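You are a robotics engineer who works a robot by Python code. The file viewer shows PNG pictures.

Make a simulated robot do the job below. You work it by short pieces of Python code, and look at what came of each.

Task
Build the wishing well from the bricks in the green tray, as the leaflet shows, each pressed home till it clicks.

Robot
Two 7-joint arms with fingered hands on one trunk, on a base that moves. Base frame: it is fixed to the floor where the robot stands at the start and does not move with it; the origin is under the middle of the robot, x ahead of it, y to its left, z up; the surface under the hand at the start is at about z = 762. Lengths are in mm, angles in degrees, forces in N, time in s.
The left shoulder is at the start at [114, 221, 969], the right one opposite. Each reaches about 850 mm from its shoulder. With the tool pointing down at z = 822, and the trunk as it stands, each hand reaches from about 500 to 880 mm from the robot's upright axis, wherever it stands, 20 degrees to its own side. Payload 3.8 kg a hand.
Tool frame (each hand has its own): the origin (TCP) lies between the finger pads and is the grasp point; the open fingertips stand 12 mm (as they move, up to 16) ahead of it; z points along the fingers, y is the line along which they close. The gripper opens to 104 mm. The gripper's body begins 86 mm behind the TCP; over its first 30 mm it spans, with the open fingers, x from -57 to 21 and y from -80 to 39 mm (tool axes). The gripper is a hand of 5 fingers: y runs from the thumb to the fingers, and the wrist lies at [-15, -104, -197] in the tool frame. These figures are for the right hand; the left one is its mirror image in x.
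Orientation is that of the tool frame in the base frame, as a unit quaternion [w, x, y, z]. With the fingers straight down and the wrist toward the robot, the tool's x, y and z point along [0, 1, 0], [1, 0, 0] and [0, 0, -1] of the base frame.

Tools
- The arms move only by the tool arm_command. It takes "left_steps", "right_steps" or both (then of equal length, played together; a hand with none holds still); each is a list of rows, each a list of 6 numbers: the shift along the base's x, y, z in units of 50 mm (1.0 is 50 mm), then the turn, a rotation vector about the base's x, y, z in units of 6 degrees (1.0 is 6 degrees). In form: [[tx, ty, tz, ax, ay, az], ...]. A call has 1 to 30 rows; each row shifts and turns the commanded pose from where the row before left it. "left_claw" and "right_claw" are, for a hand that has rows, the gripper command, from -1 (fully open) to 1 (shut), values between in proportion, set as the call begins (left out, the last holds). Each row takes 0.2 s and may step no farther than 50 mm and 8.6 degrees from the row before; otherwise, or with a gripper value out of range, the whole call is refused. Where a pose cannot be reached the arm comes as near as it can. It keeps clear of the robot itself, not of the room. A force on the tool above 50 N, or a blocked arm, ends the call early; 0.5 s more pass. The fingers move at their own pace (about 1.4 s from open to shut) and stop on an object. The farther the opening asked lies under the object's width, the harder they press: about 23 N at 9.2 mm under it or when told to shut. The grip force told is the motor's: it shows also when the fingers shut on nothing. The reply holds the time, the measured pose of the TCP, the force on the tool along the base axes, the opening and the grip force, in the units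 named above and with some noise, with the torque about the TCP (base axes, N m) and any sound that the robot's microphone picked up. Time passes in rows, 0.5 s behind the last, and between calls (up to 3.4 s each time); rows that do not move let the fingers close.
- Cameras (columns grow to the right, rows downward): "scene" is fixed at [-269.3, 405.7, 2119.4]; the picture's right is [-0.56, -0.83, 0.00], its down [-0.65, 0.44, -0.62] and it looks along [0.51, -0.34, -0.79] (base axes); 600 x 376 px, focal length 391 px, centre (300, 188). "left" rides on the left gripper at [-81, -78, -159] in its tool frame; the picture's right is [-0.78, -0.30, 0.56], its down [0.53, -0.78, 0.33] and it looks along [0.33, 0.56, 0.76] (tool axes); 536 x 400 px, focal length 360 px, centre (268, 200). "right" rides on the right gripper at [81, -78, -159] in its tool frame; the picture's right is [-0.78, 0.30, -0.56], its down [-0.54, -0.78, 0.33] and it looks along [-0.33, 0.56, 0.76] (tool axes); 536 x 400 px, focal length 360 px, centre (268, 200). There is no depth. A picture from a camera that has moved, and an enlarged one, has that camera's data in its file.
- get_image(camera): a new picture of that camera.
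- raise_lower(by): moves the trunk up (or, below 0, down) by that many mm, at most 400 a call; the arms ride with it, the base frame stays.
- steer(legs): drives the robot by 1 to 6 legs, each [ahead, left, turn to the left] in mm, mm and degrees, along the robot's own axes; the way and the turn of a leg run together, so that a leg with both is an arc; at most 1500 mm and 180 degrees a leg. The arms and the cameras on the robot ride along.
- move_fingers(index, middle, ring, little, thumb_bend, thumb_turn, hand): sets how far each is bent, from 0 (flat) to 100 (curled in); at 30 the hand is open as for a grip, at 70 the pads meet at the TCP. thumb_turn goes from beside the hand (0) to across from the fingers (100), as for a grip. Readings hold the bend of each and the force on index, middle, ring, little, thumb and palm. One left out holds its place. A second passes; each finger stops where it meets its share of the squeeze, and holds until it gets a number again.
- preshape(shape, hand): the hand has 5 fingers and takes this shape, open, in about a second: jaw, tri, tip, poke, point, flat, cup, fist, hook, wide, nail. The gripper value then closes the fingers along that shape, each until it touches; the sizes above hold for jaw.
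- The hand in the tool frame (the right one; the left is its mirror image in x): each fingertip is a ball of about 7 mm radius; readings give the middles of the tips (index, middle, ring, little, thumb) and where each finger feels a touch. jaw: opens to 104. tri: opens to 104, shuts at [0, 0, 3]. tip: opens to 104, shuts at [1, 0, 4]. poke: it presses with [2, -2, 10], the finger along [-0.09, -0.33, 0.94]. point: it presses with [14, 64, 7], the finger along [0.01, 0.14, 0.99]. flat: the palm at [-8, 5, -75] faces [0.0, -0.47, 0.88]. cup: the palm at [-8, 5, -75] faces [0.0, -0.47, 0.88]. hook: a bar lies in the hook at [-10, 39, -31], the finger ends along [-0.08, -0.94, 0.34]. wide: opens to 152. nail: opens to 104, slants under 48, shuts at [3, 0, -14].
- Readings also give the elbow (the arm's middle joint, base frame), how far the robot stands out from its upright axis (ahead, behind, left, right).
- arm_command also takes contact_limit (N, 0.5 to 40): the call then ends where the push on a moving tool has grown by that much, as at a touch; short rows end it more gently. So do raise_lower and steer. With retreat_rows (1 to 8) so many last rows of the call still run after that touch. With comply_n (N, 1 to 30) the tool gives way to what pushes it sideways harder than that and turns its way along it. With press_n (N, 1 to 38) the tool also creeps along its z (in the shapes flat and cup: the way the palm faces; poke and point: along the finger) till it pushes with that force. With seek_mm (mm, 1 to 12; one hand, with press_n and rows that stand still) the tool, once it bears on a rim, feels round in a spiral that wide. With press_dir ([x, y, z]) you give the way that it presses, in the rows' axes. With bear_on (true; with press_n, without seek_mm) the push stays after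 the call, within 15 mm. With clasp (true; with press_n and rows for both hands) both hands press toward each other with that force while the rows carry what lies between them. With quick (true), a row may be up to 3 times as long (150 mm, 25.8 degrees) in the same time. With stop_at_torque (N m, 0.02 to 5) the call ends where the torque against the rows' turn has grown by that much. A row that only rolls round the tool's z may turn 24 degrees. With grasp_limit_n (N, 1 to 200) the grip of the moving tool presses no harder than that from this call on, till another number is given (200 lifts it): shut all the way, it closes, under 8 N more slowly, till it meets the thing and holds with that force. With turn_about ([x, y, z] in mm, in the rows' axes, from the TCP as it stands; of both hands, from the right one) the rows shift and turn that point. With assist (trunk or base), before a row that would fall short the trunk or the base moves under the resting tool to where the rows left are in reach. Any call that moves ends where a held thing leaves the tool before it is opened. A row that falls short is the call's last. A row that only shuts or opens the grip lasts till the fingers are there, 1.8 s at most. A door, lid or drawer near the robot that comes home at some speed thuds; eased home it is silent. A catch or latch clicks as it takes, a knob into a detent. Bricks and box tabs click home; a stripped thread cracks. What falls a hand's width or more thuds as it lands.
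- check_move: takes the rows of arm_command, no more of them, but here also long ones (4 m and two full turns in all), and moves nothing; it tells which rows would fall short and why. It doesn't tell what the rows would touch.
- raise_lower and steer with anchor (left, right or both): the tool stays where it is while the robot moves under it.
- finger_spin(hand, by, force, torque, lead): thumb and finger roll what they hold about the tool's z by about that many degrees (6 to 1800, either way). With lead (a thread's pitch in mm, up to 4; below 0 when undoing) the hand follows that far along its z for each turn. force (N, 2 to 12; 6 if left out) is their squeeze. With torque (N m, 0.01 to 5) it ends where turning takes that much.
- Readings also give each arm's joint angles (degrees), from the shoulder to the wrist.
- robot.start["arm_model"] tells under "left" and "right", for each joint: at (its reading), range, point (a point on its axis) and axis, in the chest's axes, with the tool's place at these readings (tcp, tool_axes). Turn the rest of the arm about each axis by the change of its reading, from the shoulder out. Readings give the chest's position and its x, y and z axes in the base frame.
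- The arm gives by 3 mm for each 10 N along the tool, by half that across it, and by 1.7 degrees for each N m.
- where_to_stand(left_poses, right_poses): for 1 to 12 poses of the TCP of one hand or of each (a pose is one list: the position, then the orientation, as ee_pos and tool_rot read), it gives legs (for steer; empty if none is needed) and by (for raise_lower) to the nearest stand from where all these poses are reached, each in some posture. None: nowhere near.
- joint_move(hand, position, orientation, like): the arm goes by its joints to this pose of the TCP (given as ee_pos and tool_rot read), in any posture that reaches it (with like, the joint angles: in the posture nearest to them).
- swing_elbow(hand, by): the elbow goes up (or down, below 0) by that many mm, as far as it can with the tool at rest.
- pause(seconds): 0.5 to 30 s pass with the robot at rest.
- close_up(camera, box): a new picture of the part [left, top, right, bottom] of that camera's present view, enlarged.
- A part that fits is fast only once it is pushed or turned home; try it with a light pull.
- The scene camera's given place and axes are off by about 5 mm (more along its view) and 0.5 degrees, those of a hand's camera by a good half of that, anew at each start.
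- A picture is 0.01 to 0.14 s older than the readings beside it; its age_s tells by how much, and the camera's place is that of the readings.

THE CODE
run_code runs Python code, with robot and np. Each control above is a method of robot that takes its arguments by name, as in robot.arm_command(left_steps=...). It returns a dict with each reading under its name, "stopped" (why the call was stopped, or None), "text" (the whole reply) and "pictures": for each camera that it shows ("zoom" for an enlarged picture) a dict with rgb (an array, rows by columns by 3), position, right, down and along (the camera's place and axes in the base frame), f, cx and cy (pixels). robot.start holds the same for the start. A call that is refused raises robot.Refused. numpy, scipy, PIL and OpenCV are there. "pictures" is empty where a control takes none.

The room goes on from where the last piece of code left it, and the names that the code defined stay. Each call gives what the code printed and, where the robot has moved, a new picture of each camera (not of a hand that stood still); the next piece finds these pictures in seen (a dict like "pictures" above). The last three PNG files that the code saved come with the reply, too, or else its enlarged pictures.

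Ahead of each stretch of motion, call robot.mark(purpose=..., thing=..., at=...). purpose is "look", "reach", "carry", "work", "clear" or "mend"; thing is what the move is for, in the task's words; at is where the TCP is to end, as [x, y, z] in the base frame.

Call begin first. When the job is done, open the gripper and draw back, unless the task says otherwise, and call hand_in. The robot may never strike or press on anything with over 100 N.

Request:
begin()

```text
The code runs in /workdir/runs/start0.
time_s: 0.0
left_ee_pos: [426.4, 417.8, 1034.2]
left_tool_rot: [0.0, 0.707, 0.707, 0.001]
left_ft_force: [0.2, 0.8, 0.0]
left_wrist_torque: [-0.03, 0.04, 0.01]
left_opening: 103.7
left_grip_force: 0.1
left_shape: jaw
left_bend: [30.0, 30.0, 30.0, 30.0, 30.0, 97.0]
left_finger forces: [0.0, 0.0, 0.0, 0.0, 0.0, 0.1]
left_fingertips: [[-5.7, 57.8, 3.5], [10.9, 59.1, 4.7], [28.5, 60.4, 0.6], [42.6, 56.2, -19.3], [0.4, -58.7, 2.6]]
left_joint angles: [37.3, 85.7, 38.1, 112.2, 92.7, -107.0, 20.4]
left_elbow: [137.5, 513.0, 970.9]
right_ee_pos: [523.4, -27.0, 1047.3]
right_tool_rot: [0.0, 0.707, 0.707, 0.0]
right_ft_force: [0.3, -0.1, 0.4]
right_wrist_torque: [-0.01, -0.01, 0.01]
right_opening: 103.7
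right_grip_force: 0.0
right_shape: jaw
right_bend: [30.0, 30.0, 30.0, 30.0, 30.0, 97.0]
right_finger forces: [0.0, 0.0, 0.1, 0.0, 0.0, 0.1]
right_fingertips: [[5.8, 58.0, 3.1], [-11.0, 58.3, 3.8], [-28.6, 59.5, -0.1], [-43.1, 56.5, -19.6], [-0.6, -59.4, 2.0]]
right_joint angles: [126.2, 22.5, -57.9, 99.2, -108.6, 114.8, -113.3]
right_elbow: [379.0, -309.2, 1054.3]
trunk travel left (down, up): [-75.0, 381.0]
robot x, y, heading: [1.7, -1.4, 0.1]
stands out: [600.0, 334.0, 577.0, 383.0]
chest position: [77.8, 0.7, 984.6]
chest axes: [[0.9295, 0.0, -0.3689], [0.0, 1.0, -0.0001], [0.3689, 0.0001, 0.9295]]
at 0 s; pictures: scene, right, left
```

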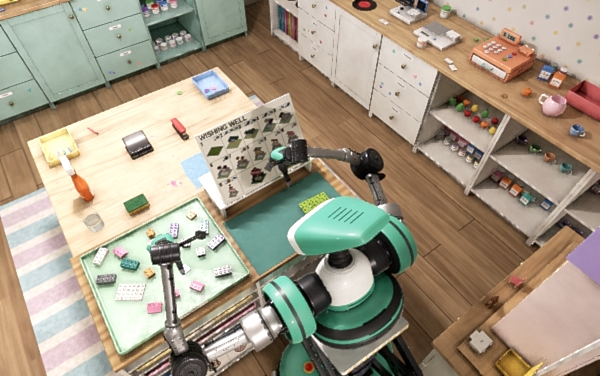

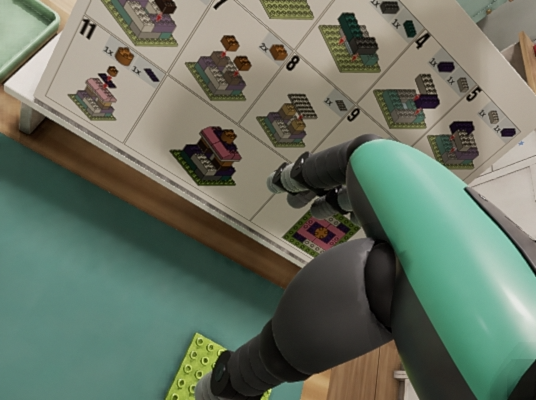

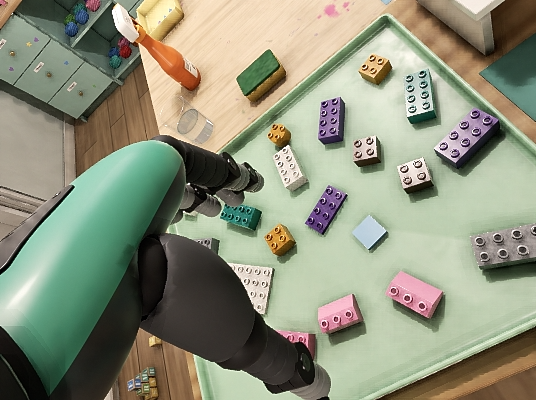

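```python
from PIL import Image
import numpy as np
def save(p,name,scale=1):
    im=Image.fromarray(np.asarray(p['rgb']).astype(np.uint8))
    if scale!=1: im=im.resize((int(im.width*scale),int(im.height*scale)),Image.LANCZOS)
    im.save(name)
print(robot.start.keys())
for k,v in robot.start['pictures'].items():
    print(k,{a:b for a,b in v.items() if a!='rgb'})
r=robot.close_up(camera='scene',box=[190,85,320,215])
print(r['text']); print({a:b for a,b in r['pictures']['zoom'].items() if a!='rgb'}, r['pictures']['zoom']['rgb'].shape)
save(r['pictures']['zoom'],'a.png')
r=robot.close_up(camera='scene',box=[70,190,260,360])
save(r['pictures']['zoom'],'b.png')
r=robot.close_up(camera='scene',box=[220,160,360,280])
save(r['pictures']['zoom'],'c.png')
print(robot.start['arm_model'])
```

```text
dict_keys(['stopped', 'text', 'time_s', 'left_ee_pos', 'left_tool_rot', 'left_ft_force', 'left_wrist_torque', 'left_opening', 'left_grip_force', 'left_shape', 'left_bend', 'left_finger forces', 'left_fingertips', 'left_joint angles', 'left_elbow', 'right_ee_pos', 'right_tool_rot', 'right_ft_force', 'right_wrist_torque', 'right_opening', 'right_grip_force', 'right_shape', 'right_bend', 'right_finger forces', 'right_fingertips', 'right_joint angles', 'right_elbow', 'trunk travel left (down, up)', 'robot x, y, heading', 'stands out', 'chest position', 'chest axes', 'pictures', 'arm_model'])
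scene {'position': array([-269.3,  405.7, 2119.4]), 'right': array([-0.5568, -0.8307,  0.    ]), 'down': array([-0.6543,  0.4385, -0.6161]), 'along': array([ 0.5118, -0.343 , -0.7877]), 'f': 391.0, 'cx': 300.0, 'cy': 188.0, 'age_s': 0.081}
right {'position': array([ 444.7,   52. , 1206.3]), 'right': array([ 0.2984, -0.7758,  0.5559]), 'down': array([-0.7763, -0.5361, -0.3315]), 'along': array([ 0.5552, -0.3327, -0.7623]), 'f': 360.3, 'cx': 268.0, 'cy': 200.0, 'age_s': 0.076}
left {'position': array([ 347.7,  336. , 1194.1]), 'right': array([-0.295 , -0.7755, -0.5582]), 'down': array([-0.7769,  0.5347, -0.3324]), 'along': array([ 0.5563,  0.3357, -0.7602]), 'f': 360.3, 'cx': 268.0, 'cy': 200.0, 'age_s': 0.073}
2.89 times; it has an f, cx and cy of its own
{'position': array([-269.3,  405.7, 2119.4]), 'right': array([-0.5568, -0.8307,  0.    ]), 'down': array([-0.6543,  0.4385, -0.6161]), 'along': array([ 0.5118, -0.343 , -0.7877]), 'f': 1130.9, 'cx': 430.2, 'cy': 297.9, 'age_s': 0.081} (376, 600, 3)
{'left': {'at': [37.33, 85.71, 38.13, 112.17, 92.65, -107.02, 20.42], 'range': [[-66.0, 170.0], [-23.0, 147.0], [-147.0, 147.0], [2.0, 144.0], [-164.0, 164.0], [-115.0, 115.0], [-172.0, 172.0]], 'point': [[39.6, 152.0, 0.2], [39.6, 221.0, 0.2], [43.6, 308.4, -5.0], [60.3, 513.6, 11.4], [87.0, 506.4, 116.9], [135.2, 432.0, 321.6], [182.2, 432.0, 292.9]], 'axis': [[0.0, -1.0, -0.0001], [0.795, 0.0, 0.6066], [-0.0453, -0.9972, 0.0593], [0.9667, -0.0587, -0.2491], [-0.2161, 0.3337, -0.9176], [-0.1816, -0.9371, -0.298], [-0.854, 0.0, 0.5203]], 'slides': [False, False, False, False, False, False, False], 'tcp': [305.1, 417.0, 176.8], 'tool_axes': [[0.0001, 1.0, 0.0], [0.9294, -0.0001, 0.3689], [0.3689, 0.0, -0.9294]]}, 'right': {'at': [126.21, 22.45, -57.91, 99.16, -108.55, 114.78,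 -113.3], 'range': [[-66.0, 170.0], [-23.0, 147.0], [-147.0, 147.0], [2.0, 144.0], [-164.0, 164.0], [-115.0, 115.0], [-172.0, 172.0]], 'point': [[39.6, -152.2, 0.1], [39.6, -221.2, 0.1], [104.9, -254.7, 48.0], [255.7, -309.6, 178.0], [259.3, -229.5, 251.9], [221.2, -43.6, 369.0], [268.1, -43.6, 340.4]], 'axis': [[0.0, -1.0, -0.0001], [0.5911, 0.0001, -0.8066], [0.7455, -0.3819, 0.5462], [-0.6644, -0.491, 0.5634], [-0.171, 0.8338, 0.525], [-0.4783, 0.3956, -0.784], [0.8537, 0.0003, -0.5207]], 'slides': [False, False, False, False, False, False, False], 'tcp': [390.9, -28.5, 224.1], 'tool_axes': [[-0.0003, 1.0, 0.0001], [0.9296, 0.0002, 0.3685], [0.3685, 0.0002, -0.9296]]}}
at 0 s; pictures: a.png, b.png, c.png
```

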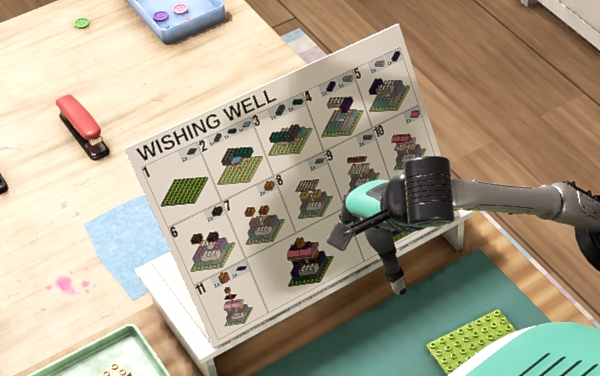

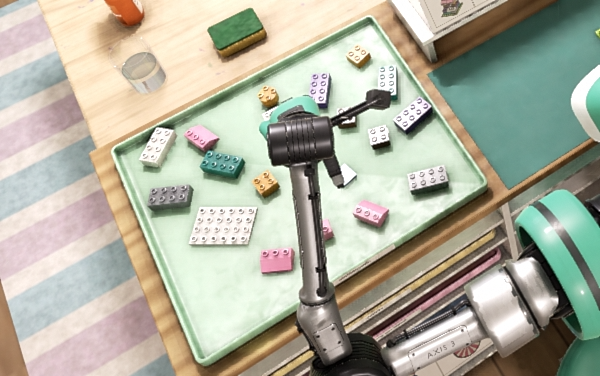

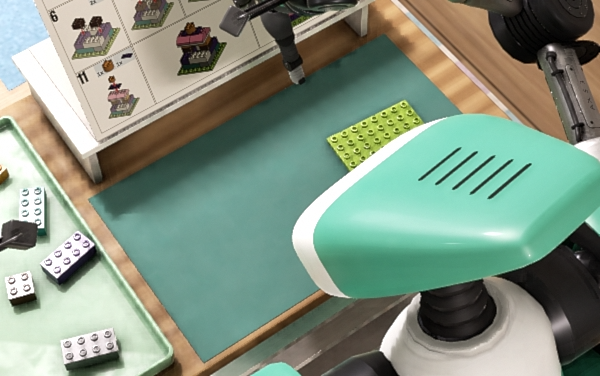

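```python
def zoom(cam,box,name=None,scale=1):
    r=robot.close_up(camera=cam,box=[int(b) for b in box])
    p=r['pictures']['zoom']
    if name: save(p,name,scale)
    return p
p=zoom('right',[150,100,270,190],'a.png',2)
p=zoom('right',[270,190,390,280],'b.png',2)
p=zoom('right',[50,20,190,125],'c.png',2)
```

```text
at 0 s; pictures: a.png, b.png, c.png
```

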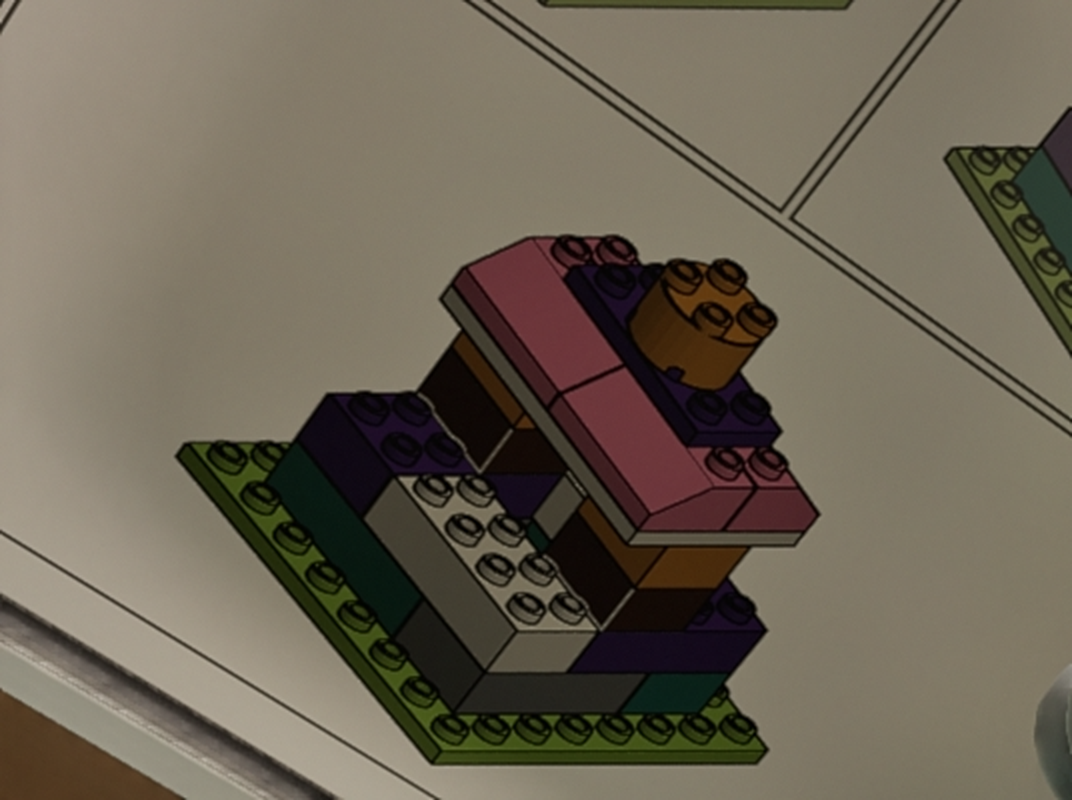

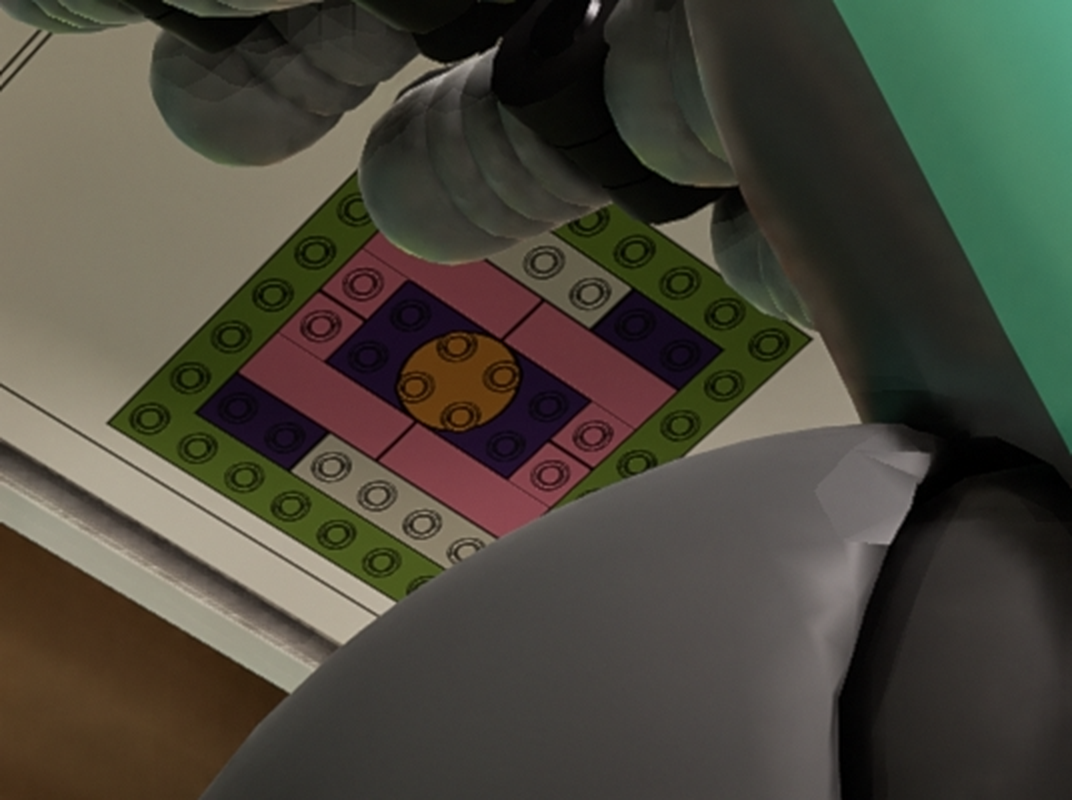

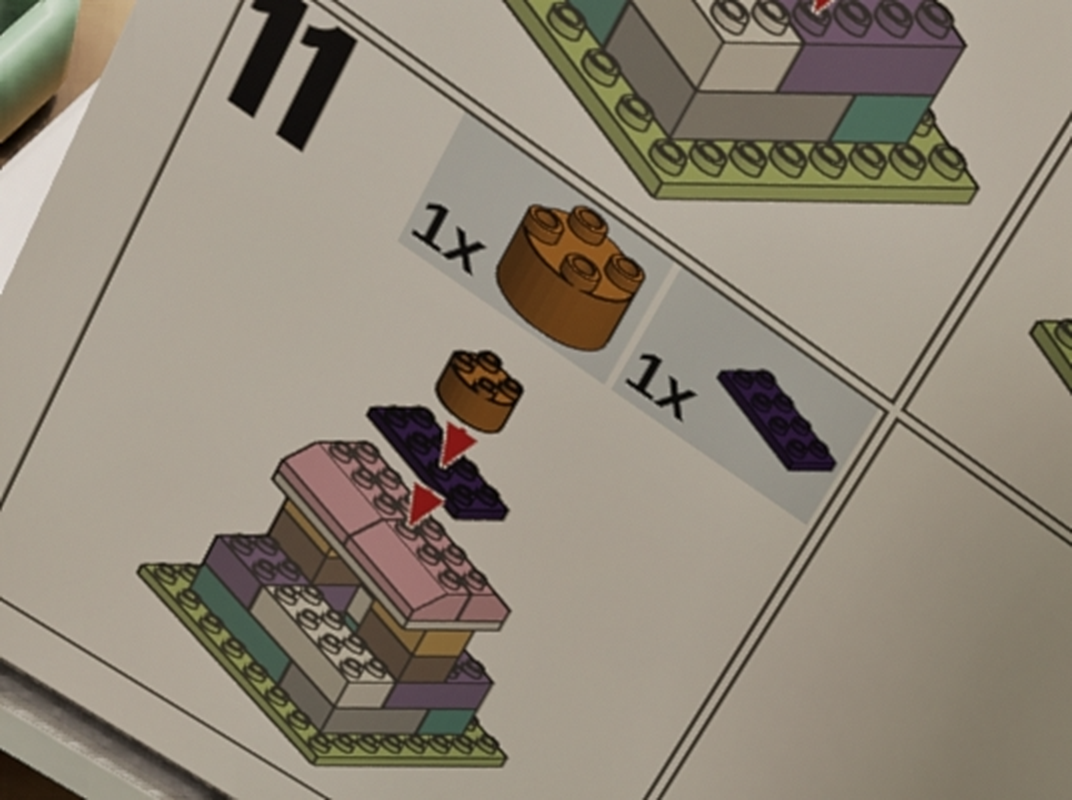

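```python
def zr(cam,box,name,rot=0,scale=2):
    p=zoom(cam,box)
    im=Image.fromarray(p['rgb'].astype(np.uint8))
    im=im.resize((int(im.width*scale),int(im.height*scale)),Image.LANCZOS).rotate(rot,expand=True,resample=Image.BICUBIC)
    a=np.asarray(im).astype(float); a=np.clip(255*(a/200)**0.8,0,255)
    Image.fromarray(a.astype(np.uint8)).save(name)
zr('right',[310,0,430,90],'a.png',30,1.7)
zr('right',[365,45,485,135],'b.png',30,1.7)
zr('right',[416,90,536,180],'c.png',30,1.7)
```

```text
at 0 s; pictures: a.png, b.png, c.png
```

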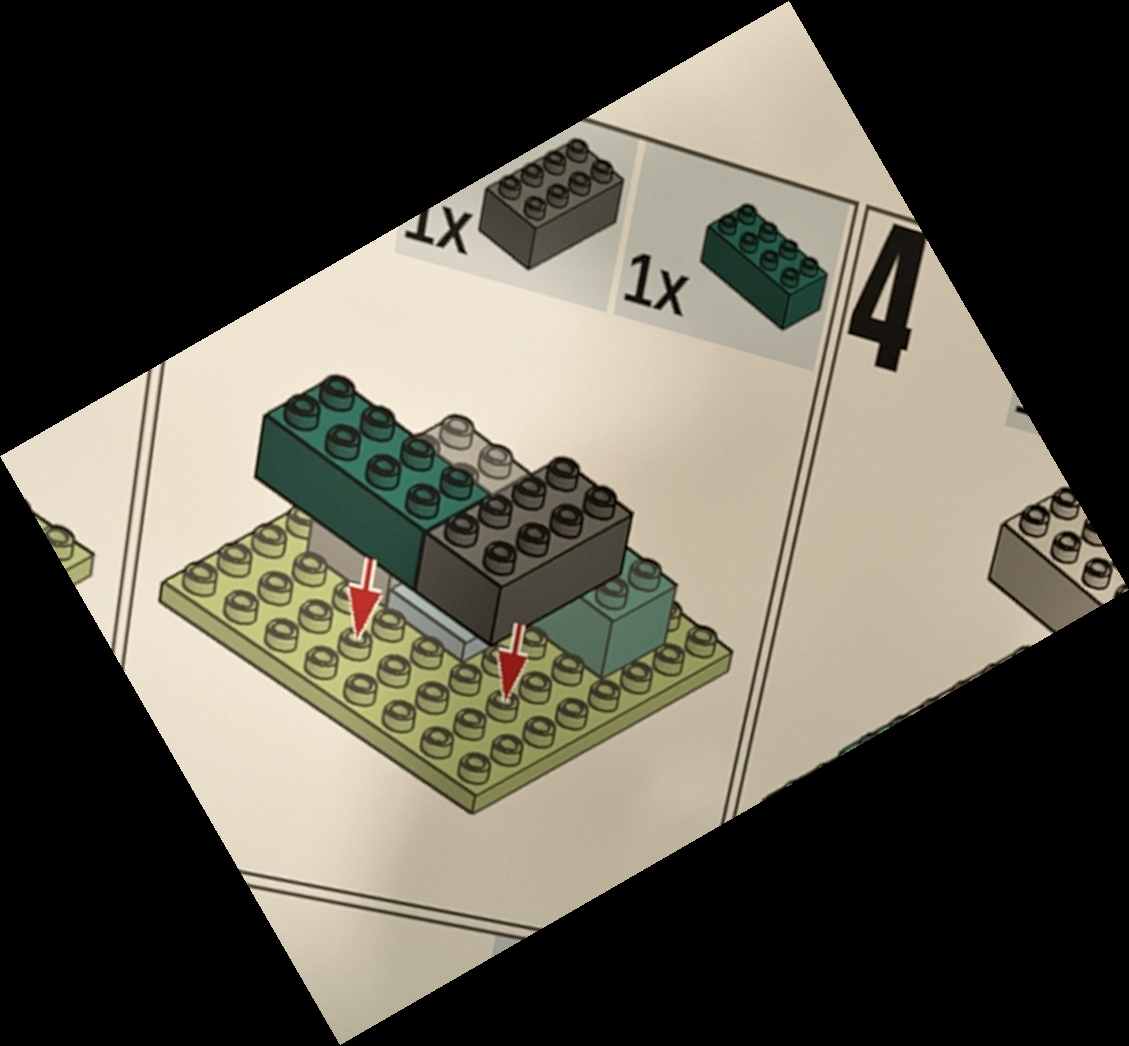

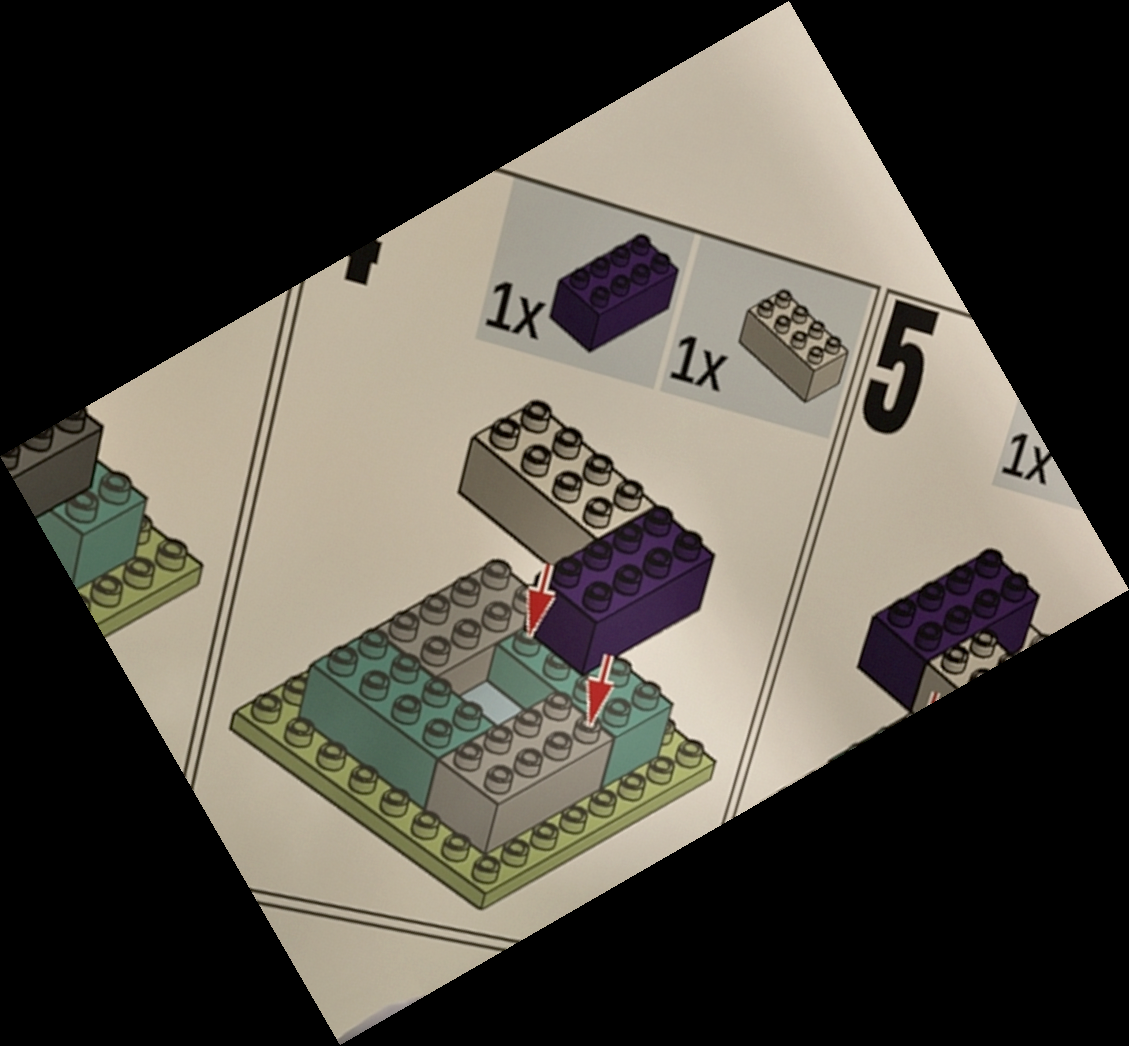

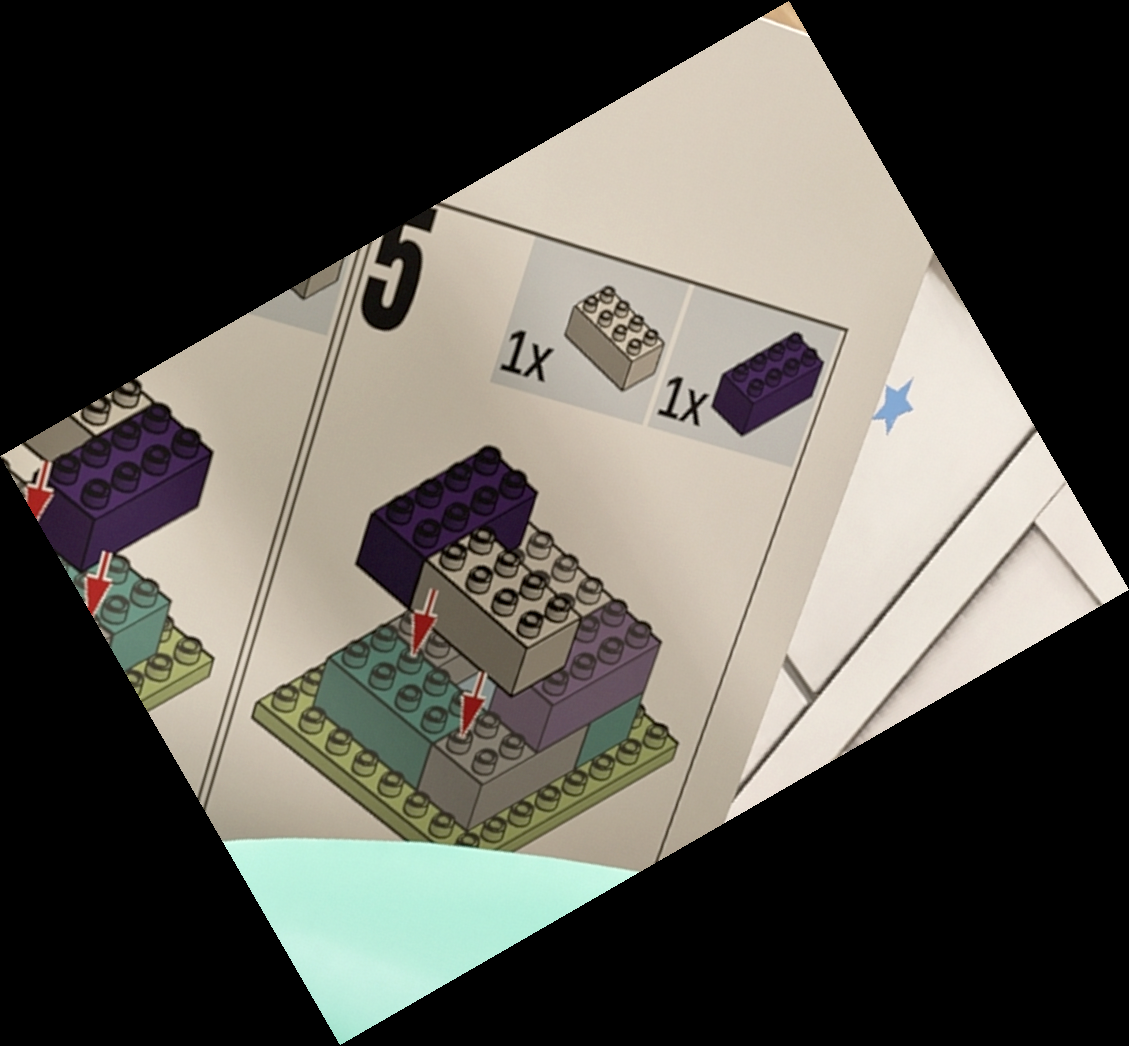

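```python
zr('right',[90,0,210,90],'a.png',30,1.7)
zr('right',[175,20,295,110],'b.png',30,1.7)
zr('right',[245,70,365,160],'c.png',30,1.7)
```

```text
at 0 s; pictures: a.png, b.png, c.png
```

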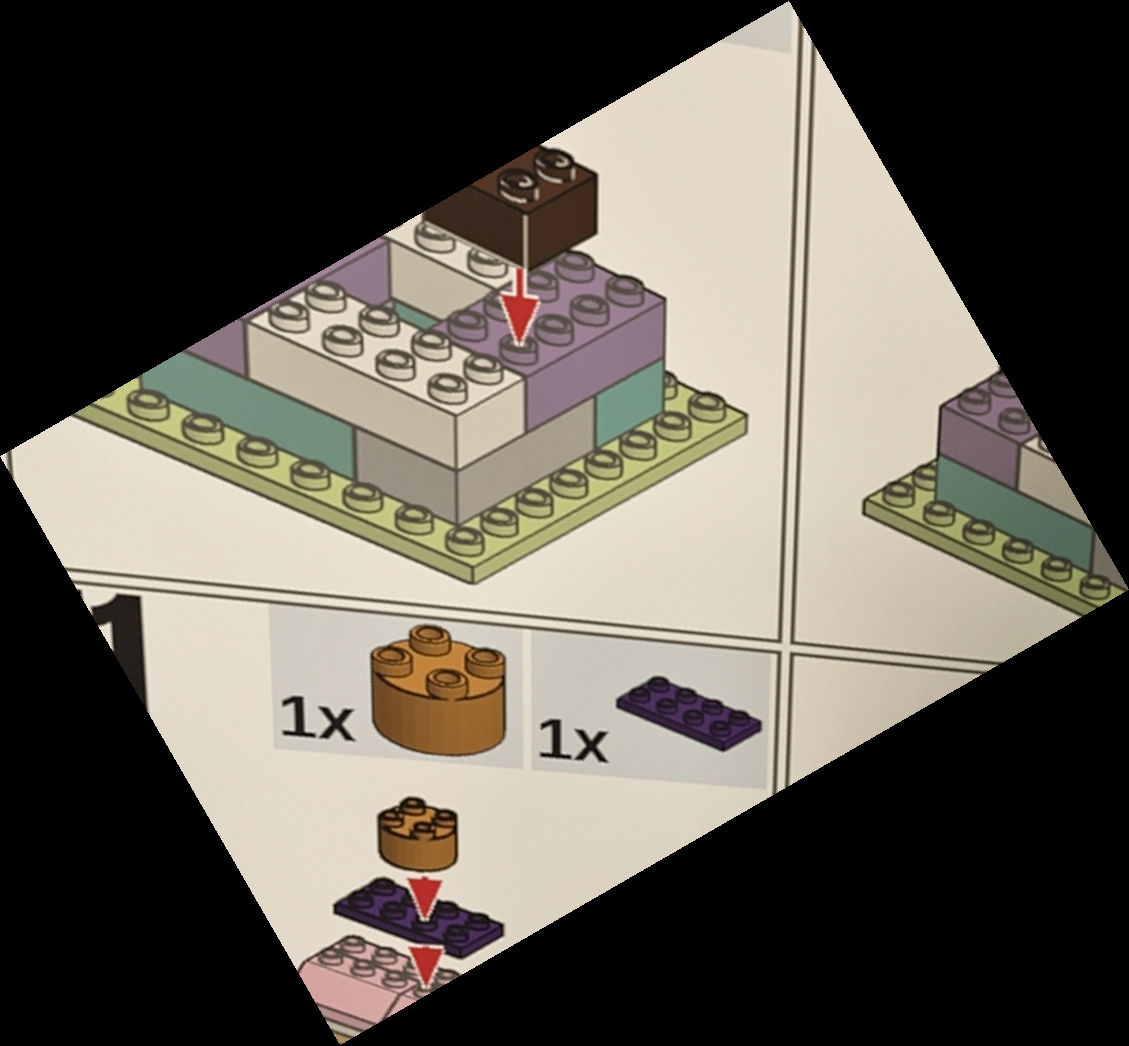

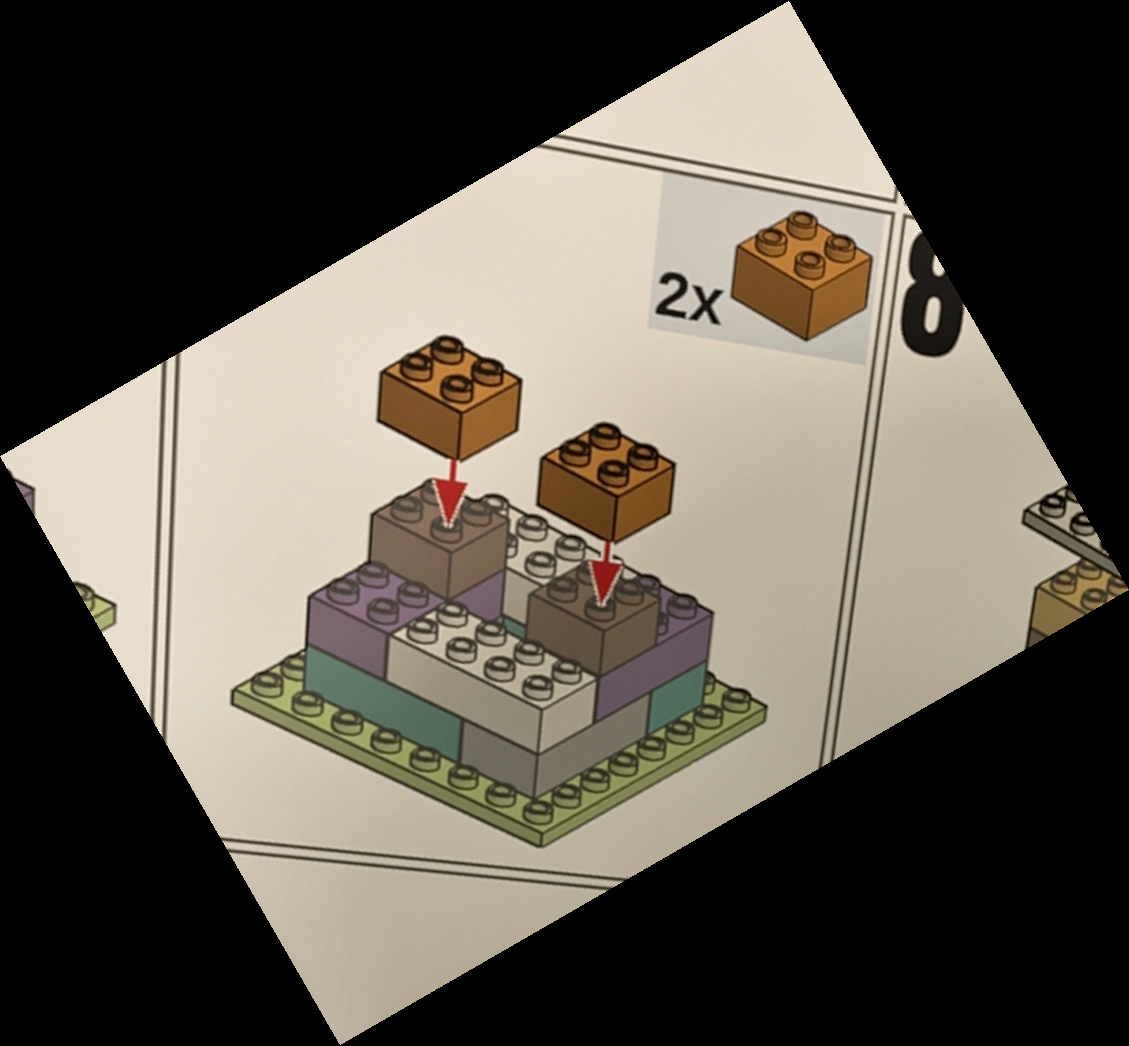

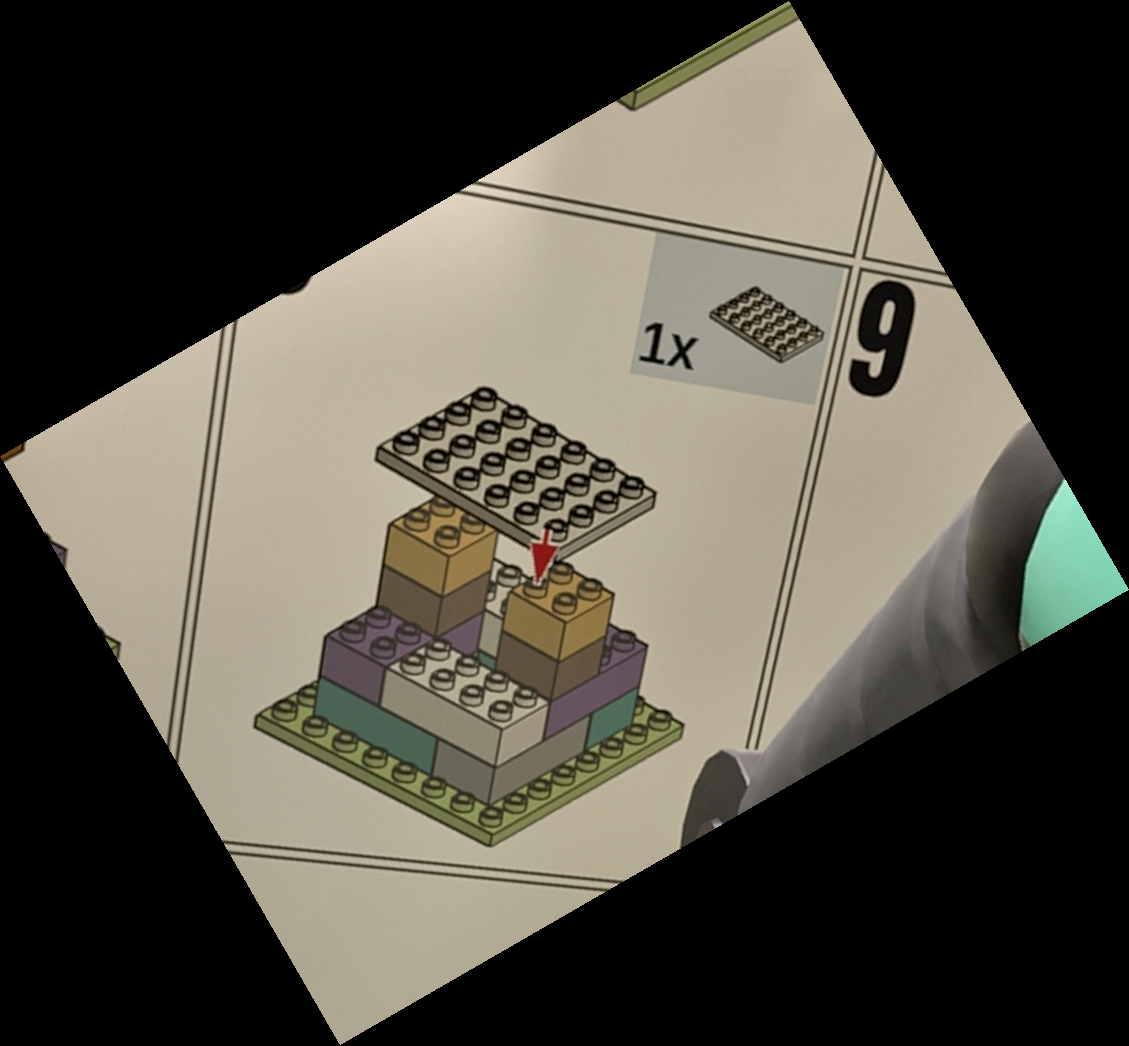

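```python
zr('scene',[200,120,260,160],'a.png',-15,1.8)
zr('scene',[250,120,310,160],'b.png',-15,1.8)
zr('scene',[250,95,310,135],'c.png',-15,1.8)
```

```text
at 0 s; pictures: a.png, b.png, c.png
```

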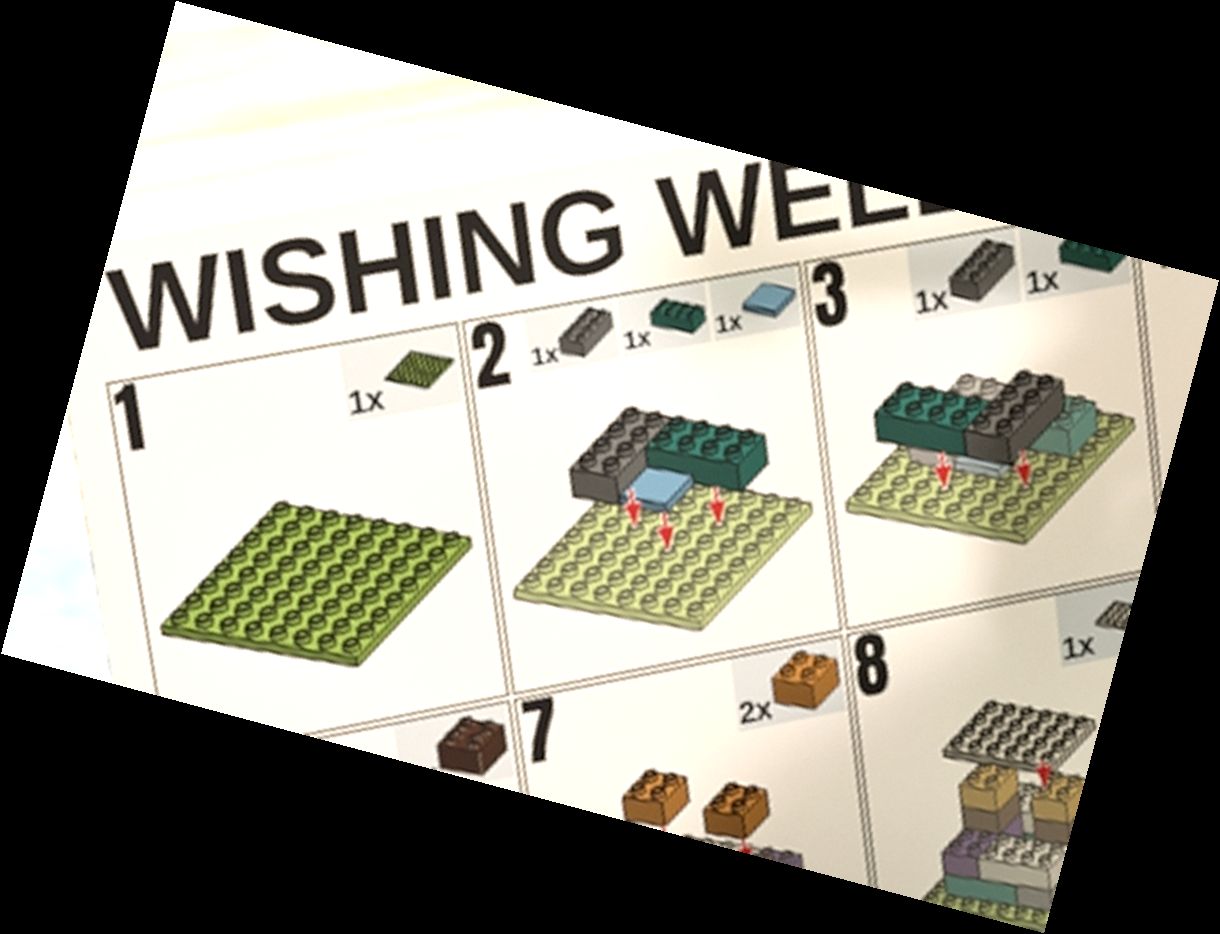

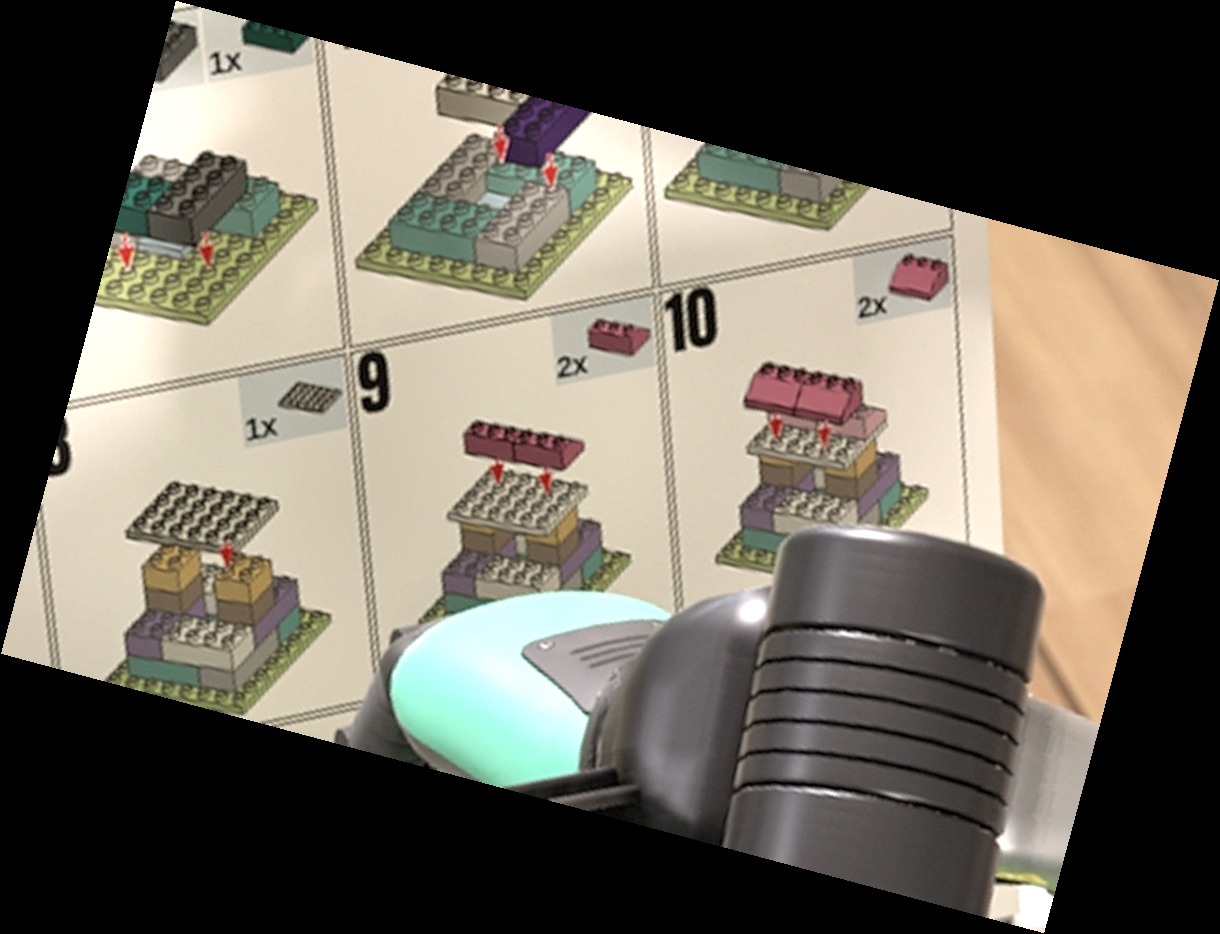

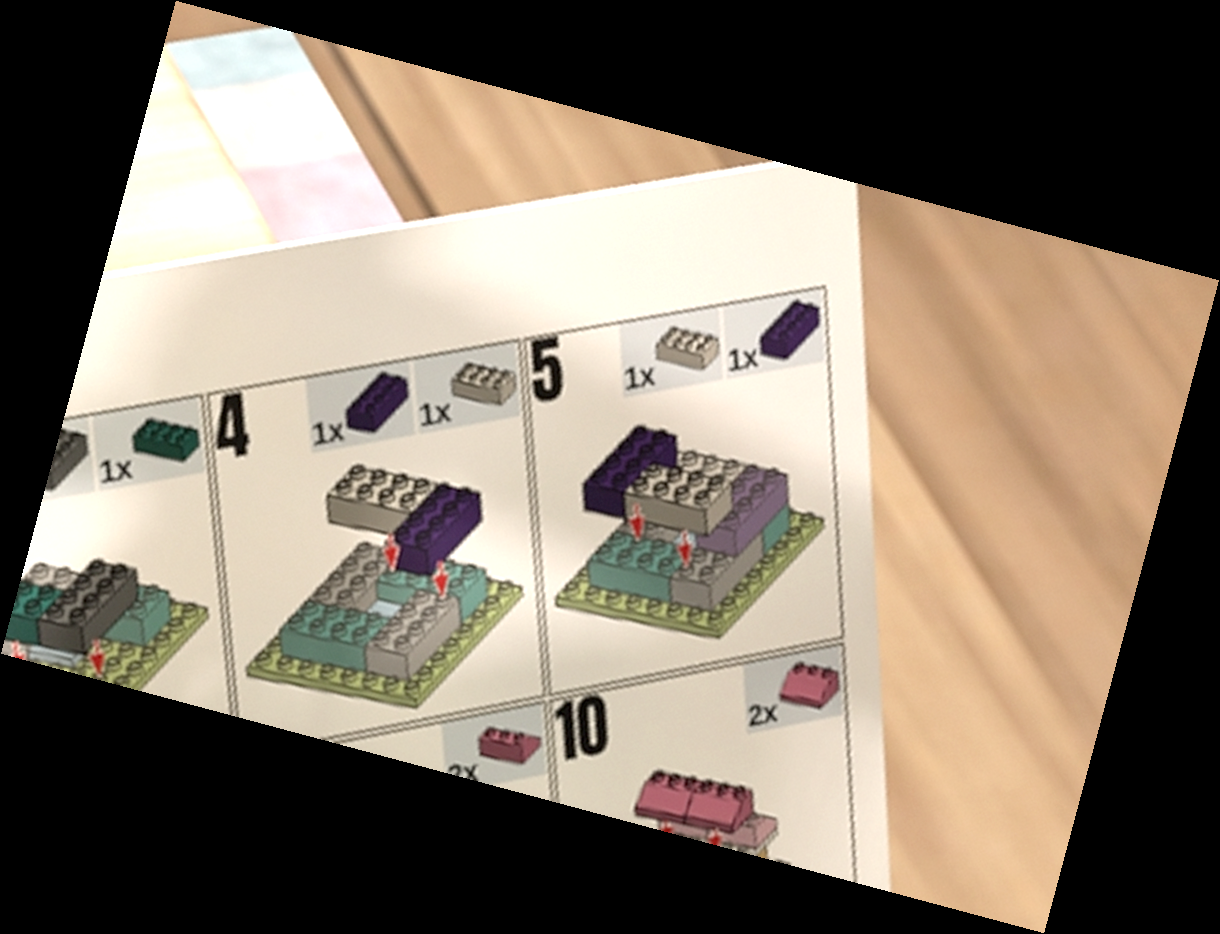

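```python
p=zoom('left',[330,30,536,184],'a.png',2)
p=zoom('left',[190,90,400,247],'b.png',2)
p=zoom('left',[200,200,536,400],'c.png',2)
```

```text
at 0 s; pictures: a.png, b.png, c.png
```

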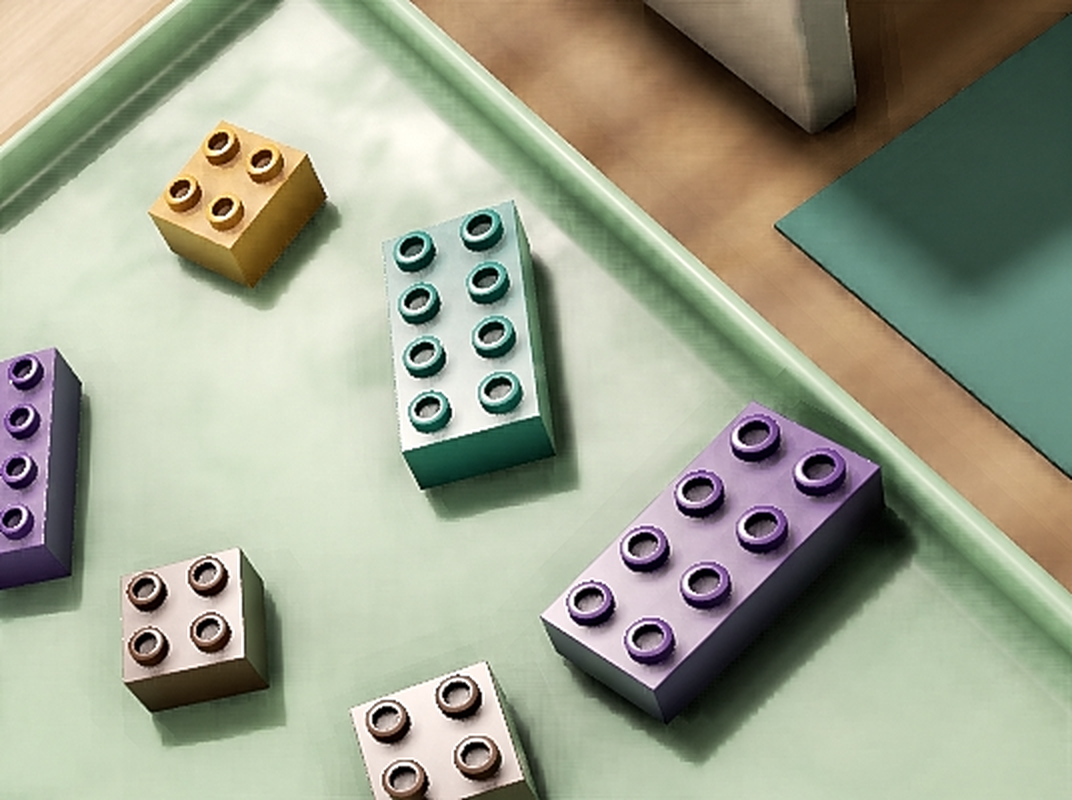

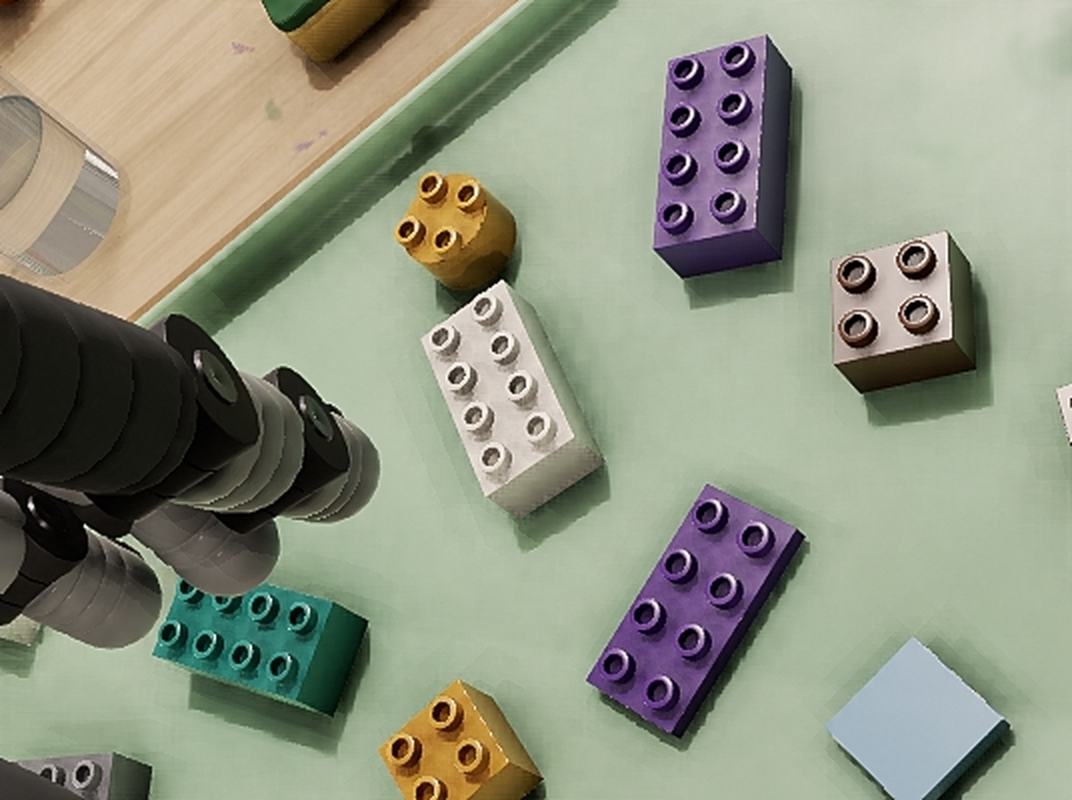

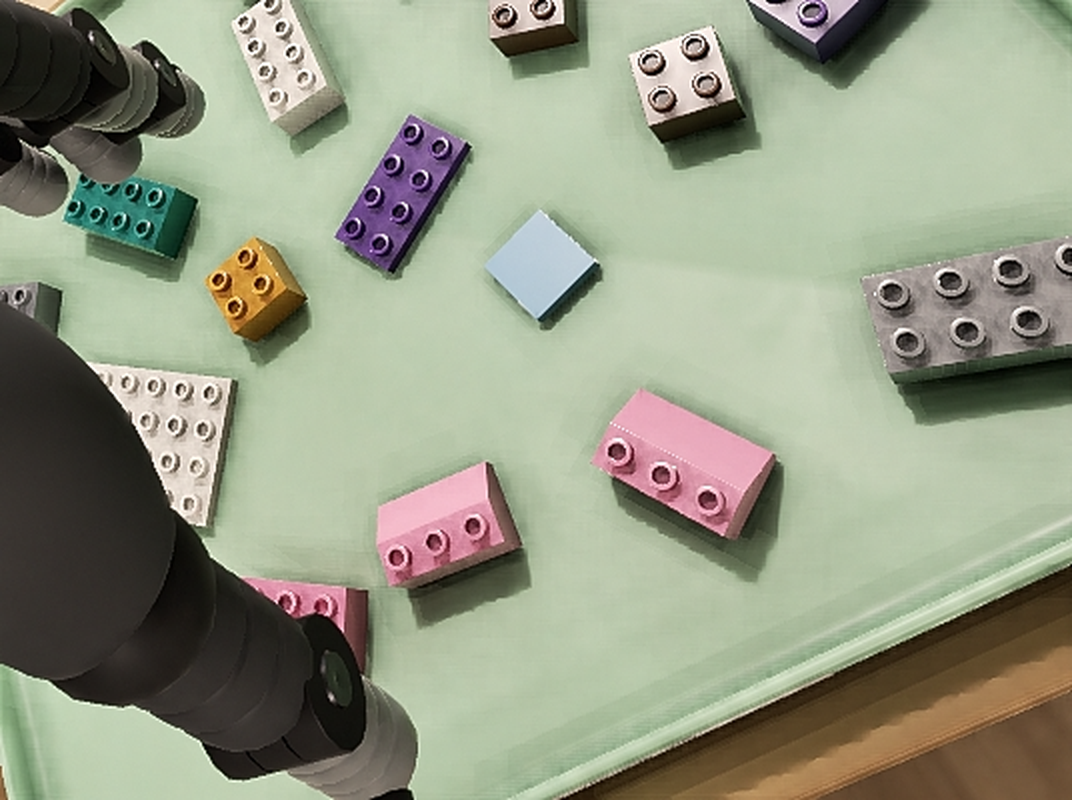

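```python
p=zoom('scene',[85,235,185,298],'a.png',2)
p=zoom('scene',[100,270,200,333],'b.png',2)
p=zoom('scene',[275,175,355,225],'c.png',2)
```

```text
at 0 s; pictures: a.png, b.png, c.png
```

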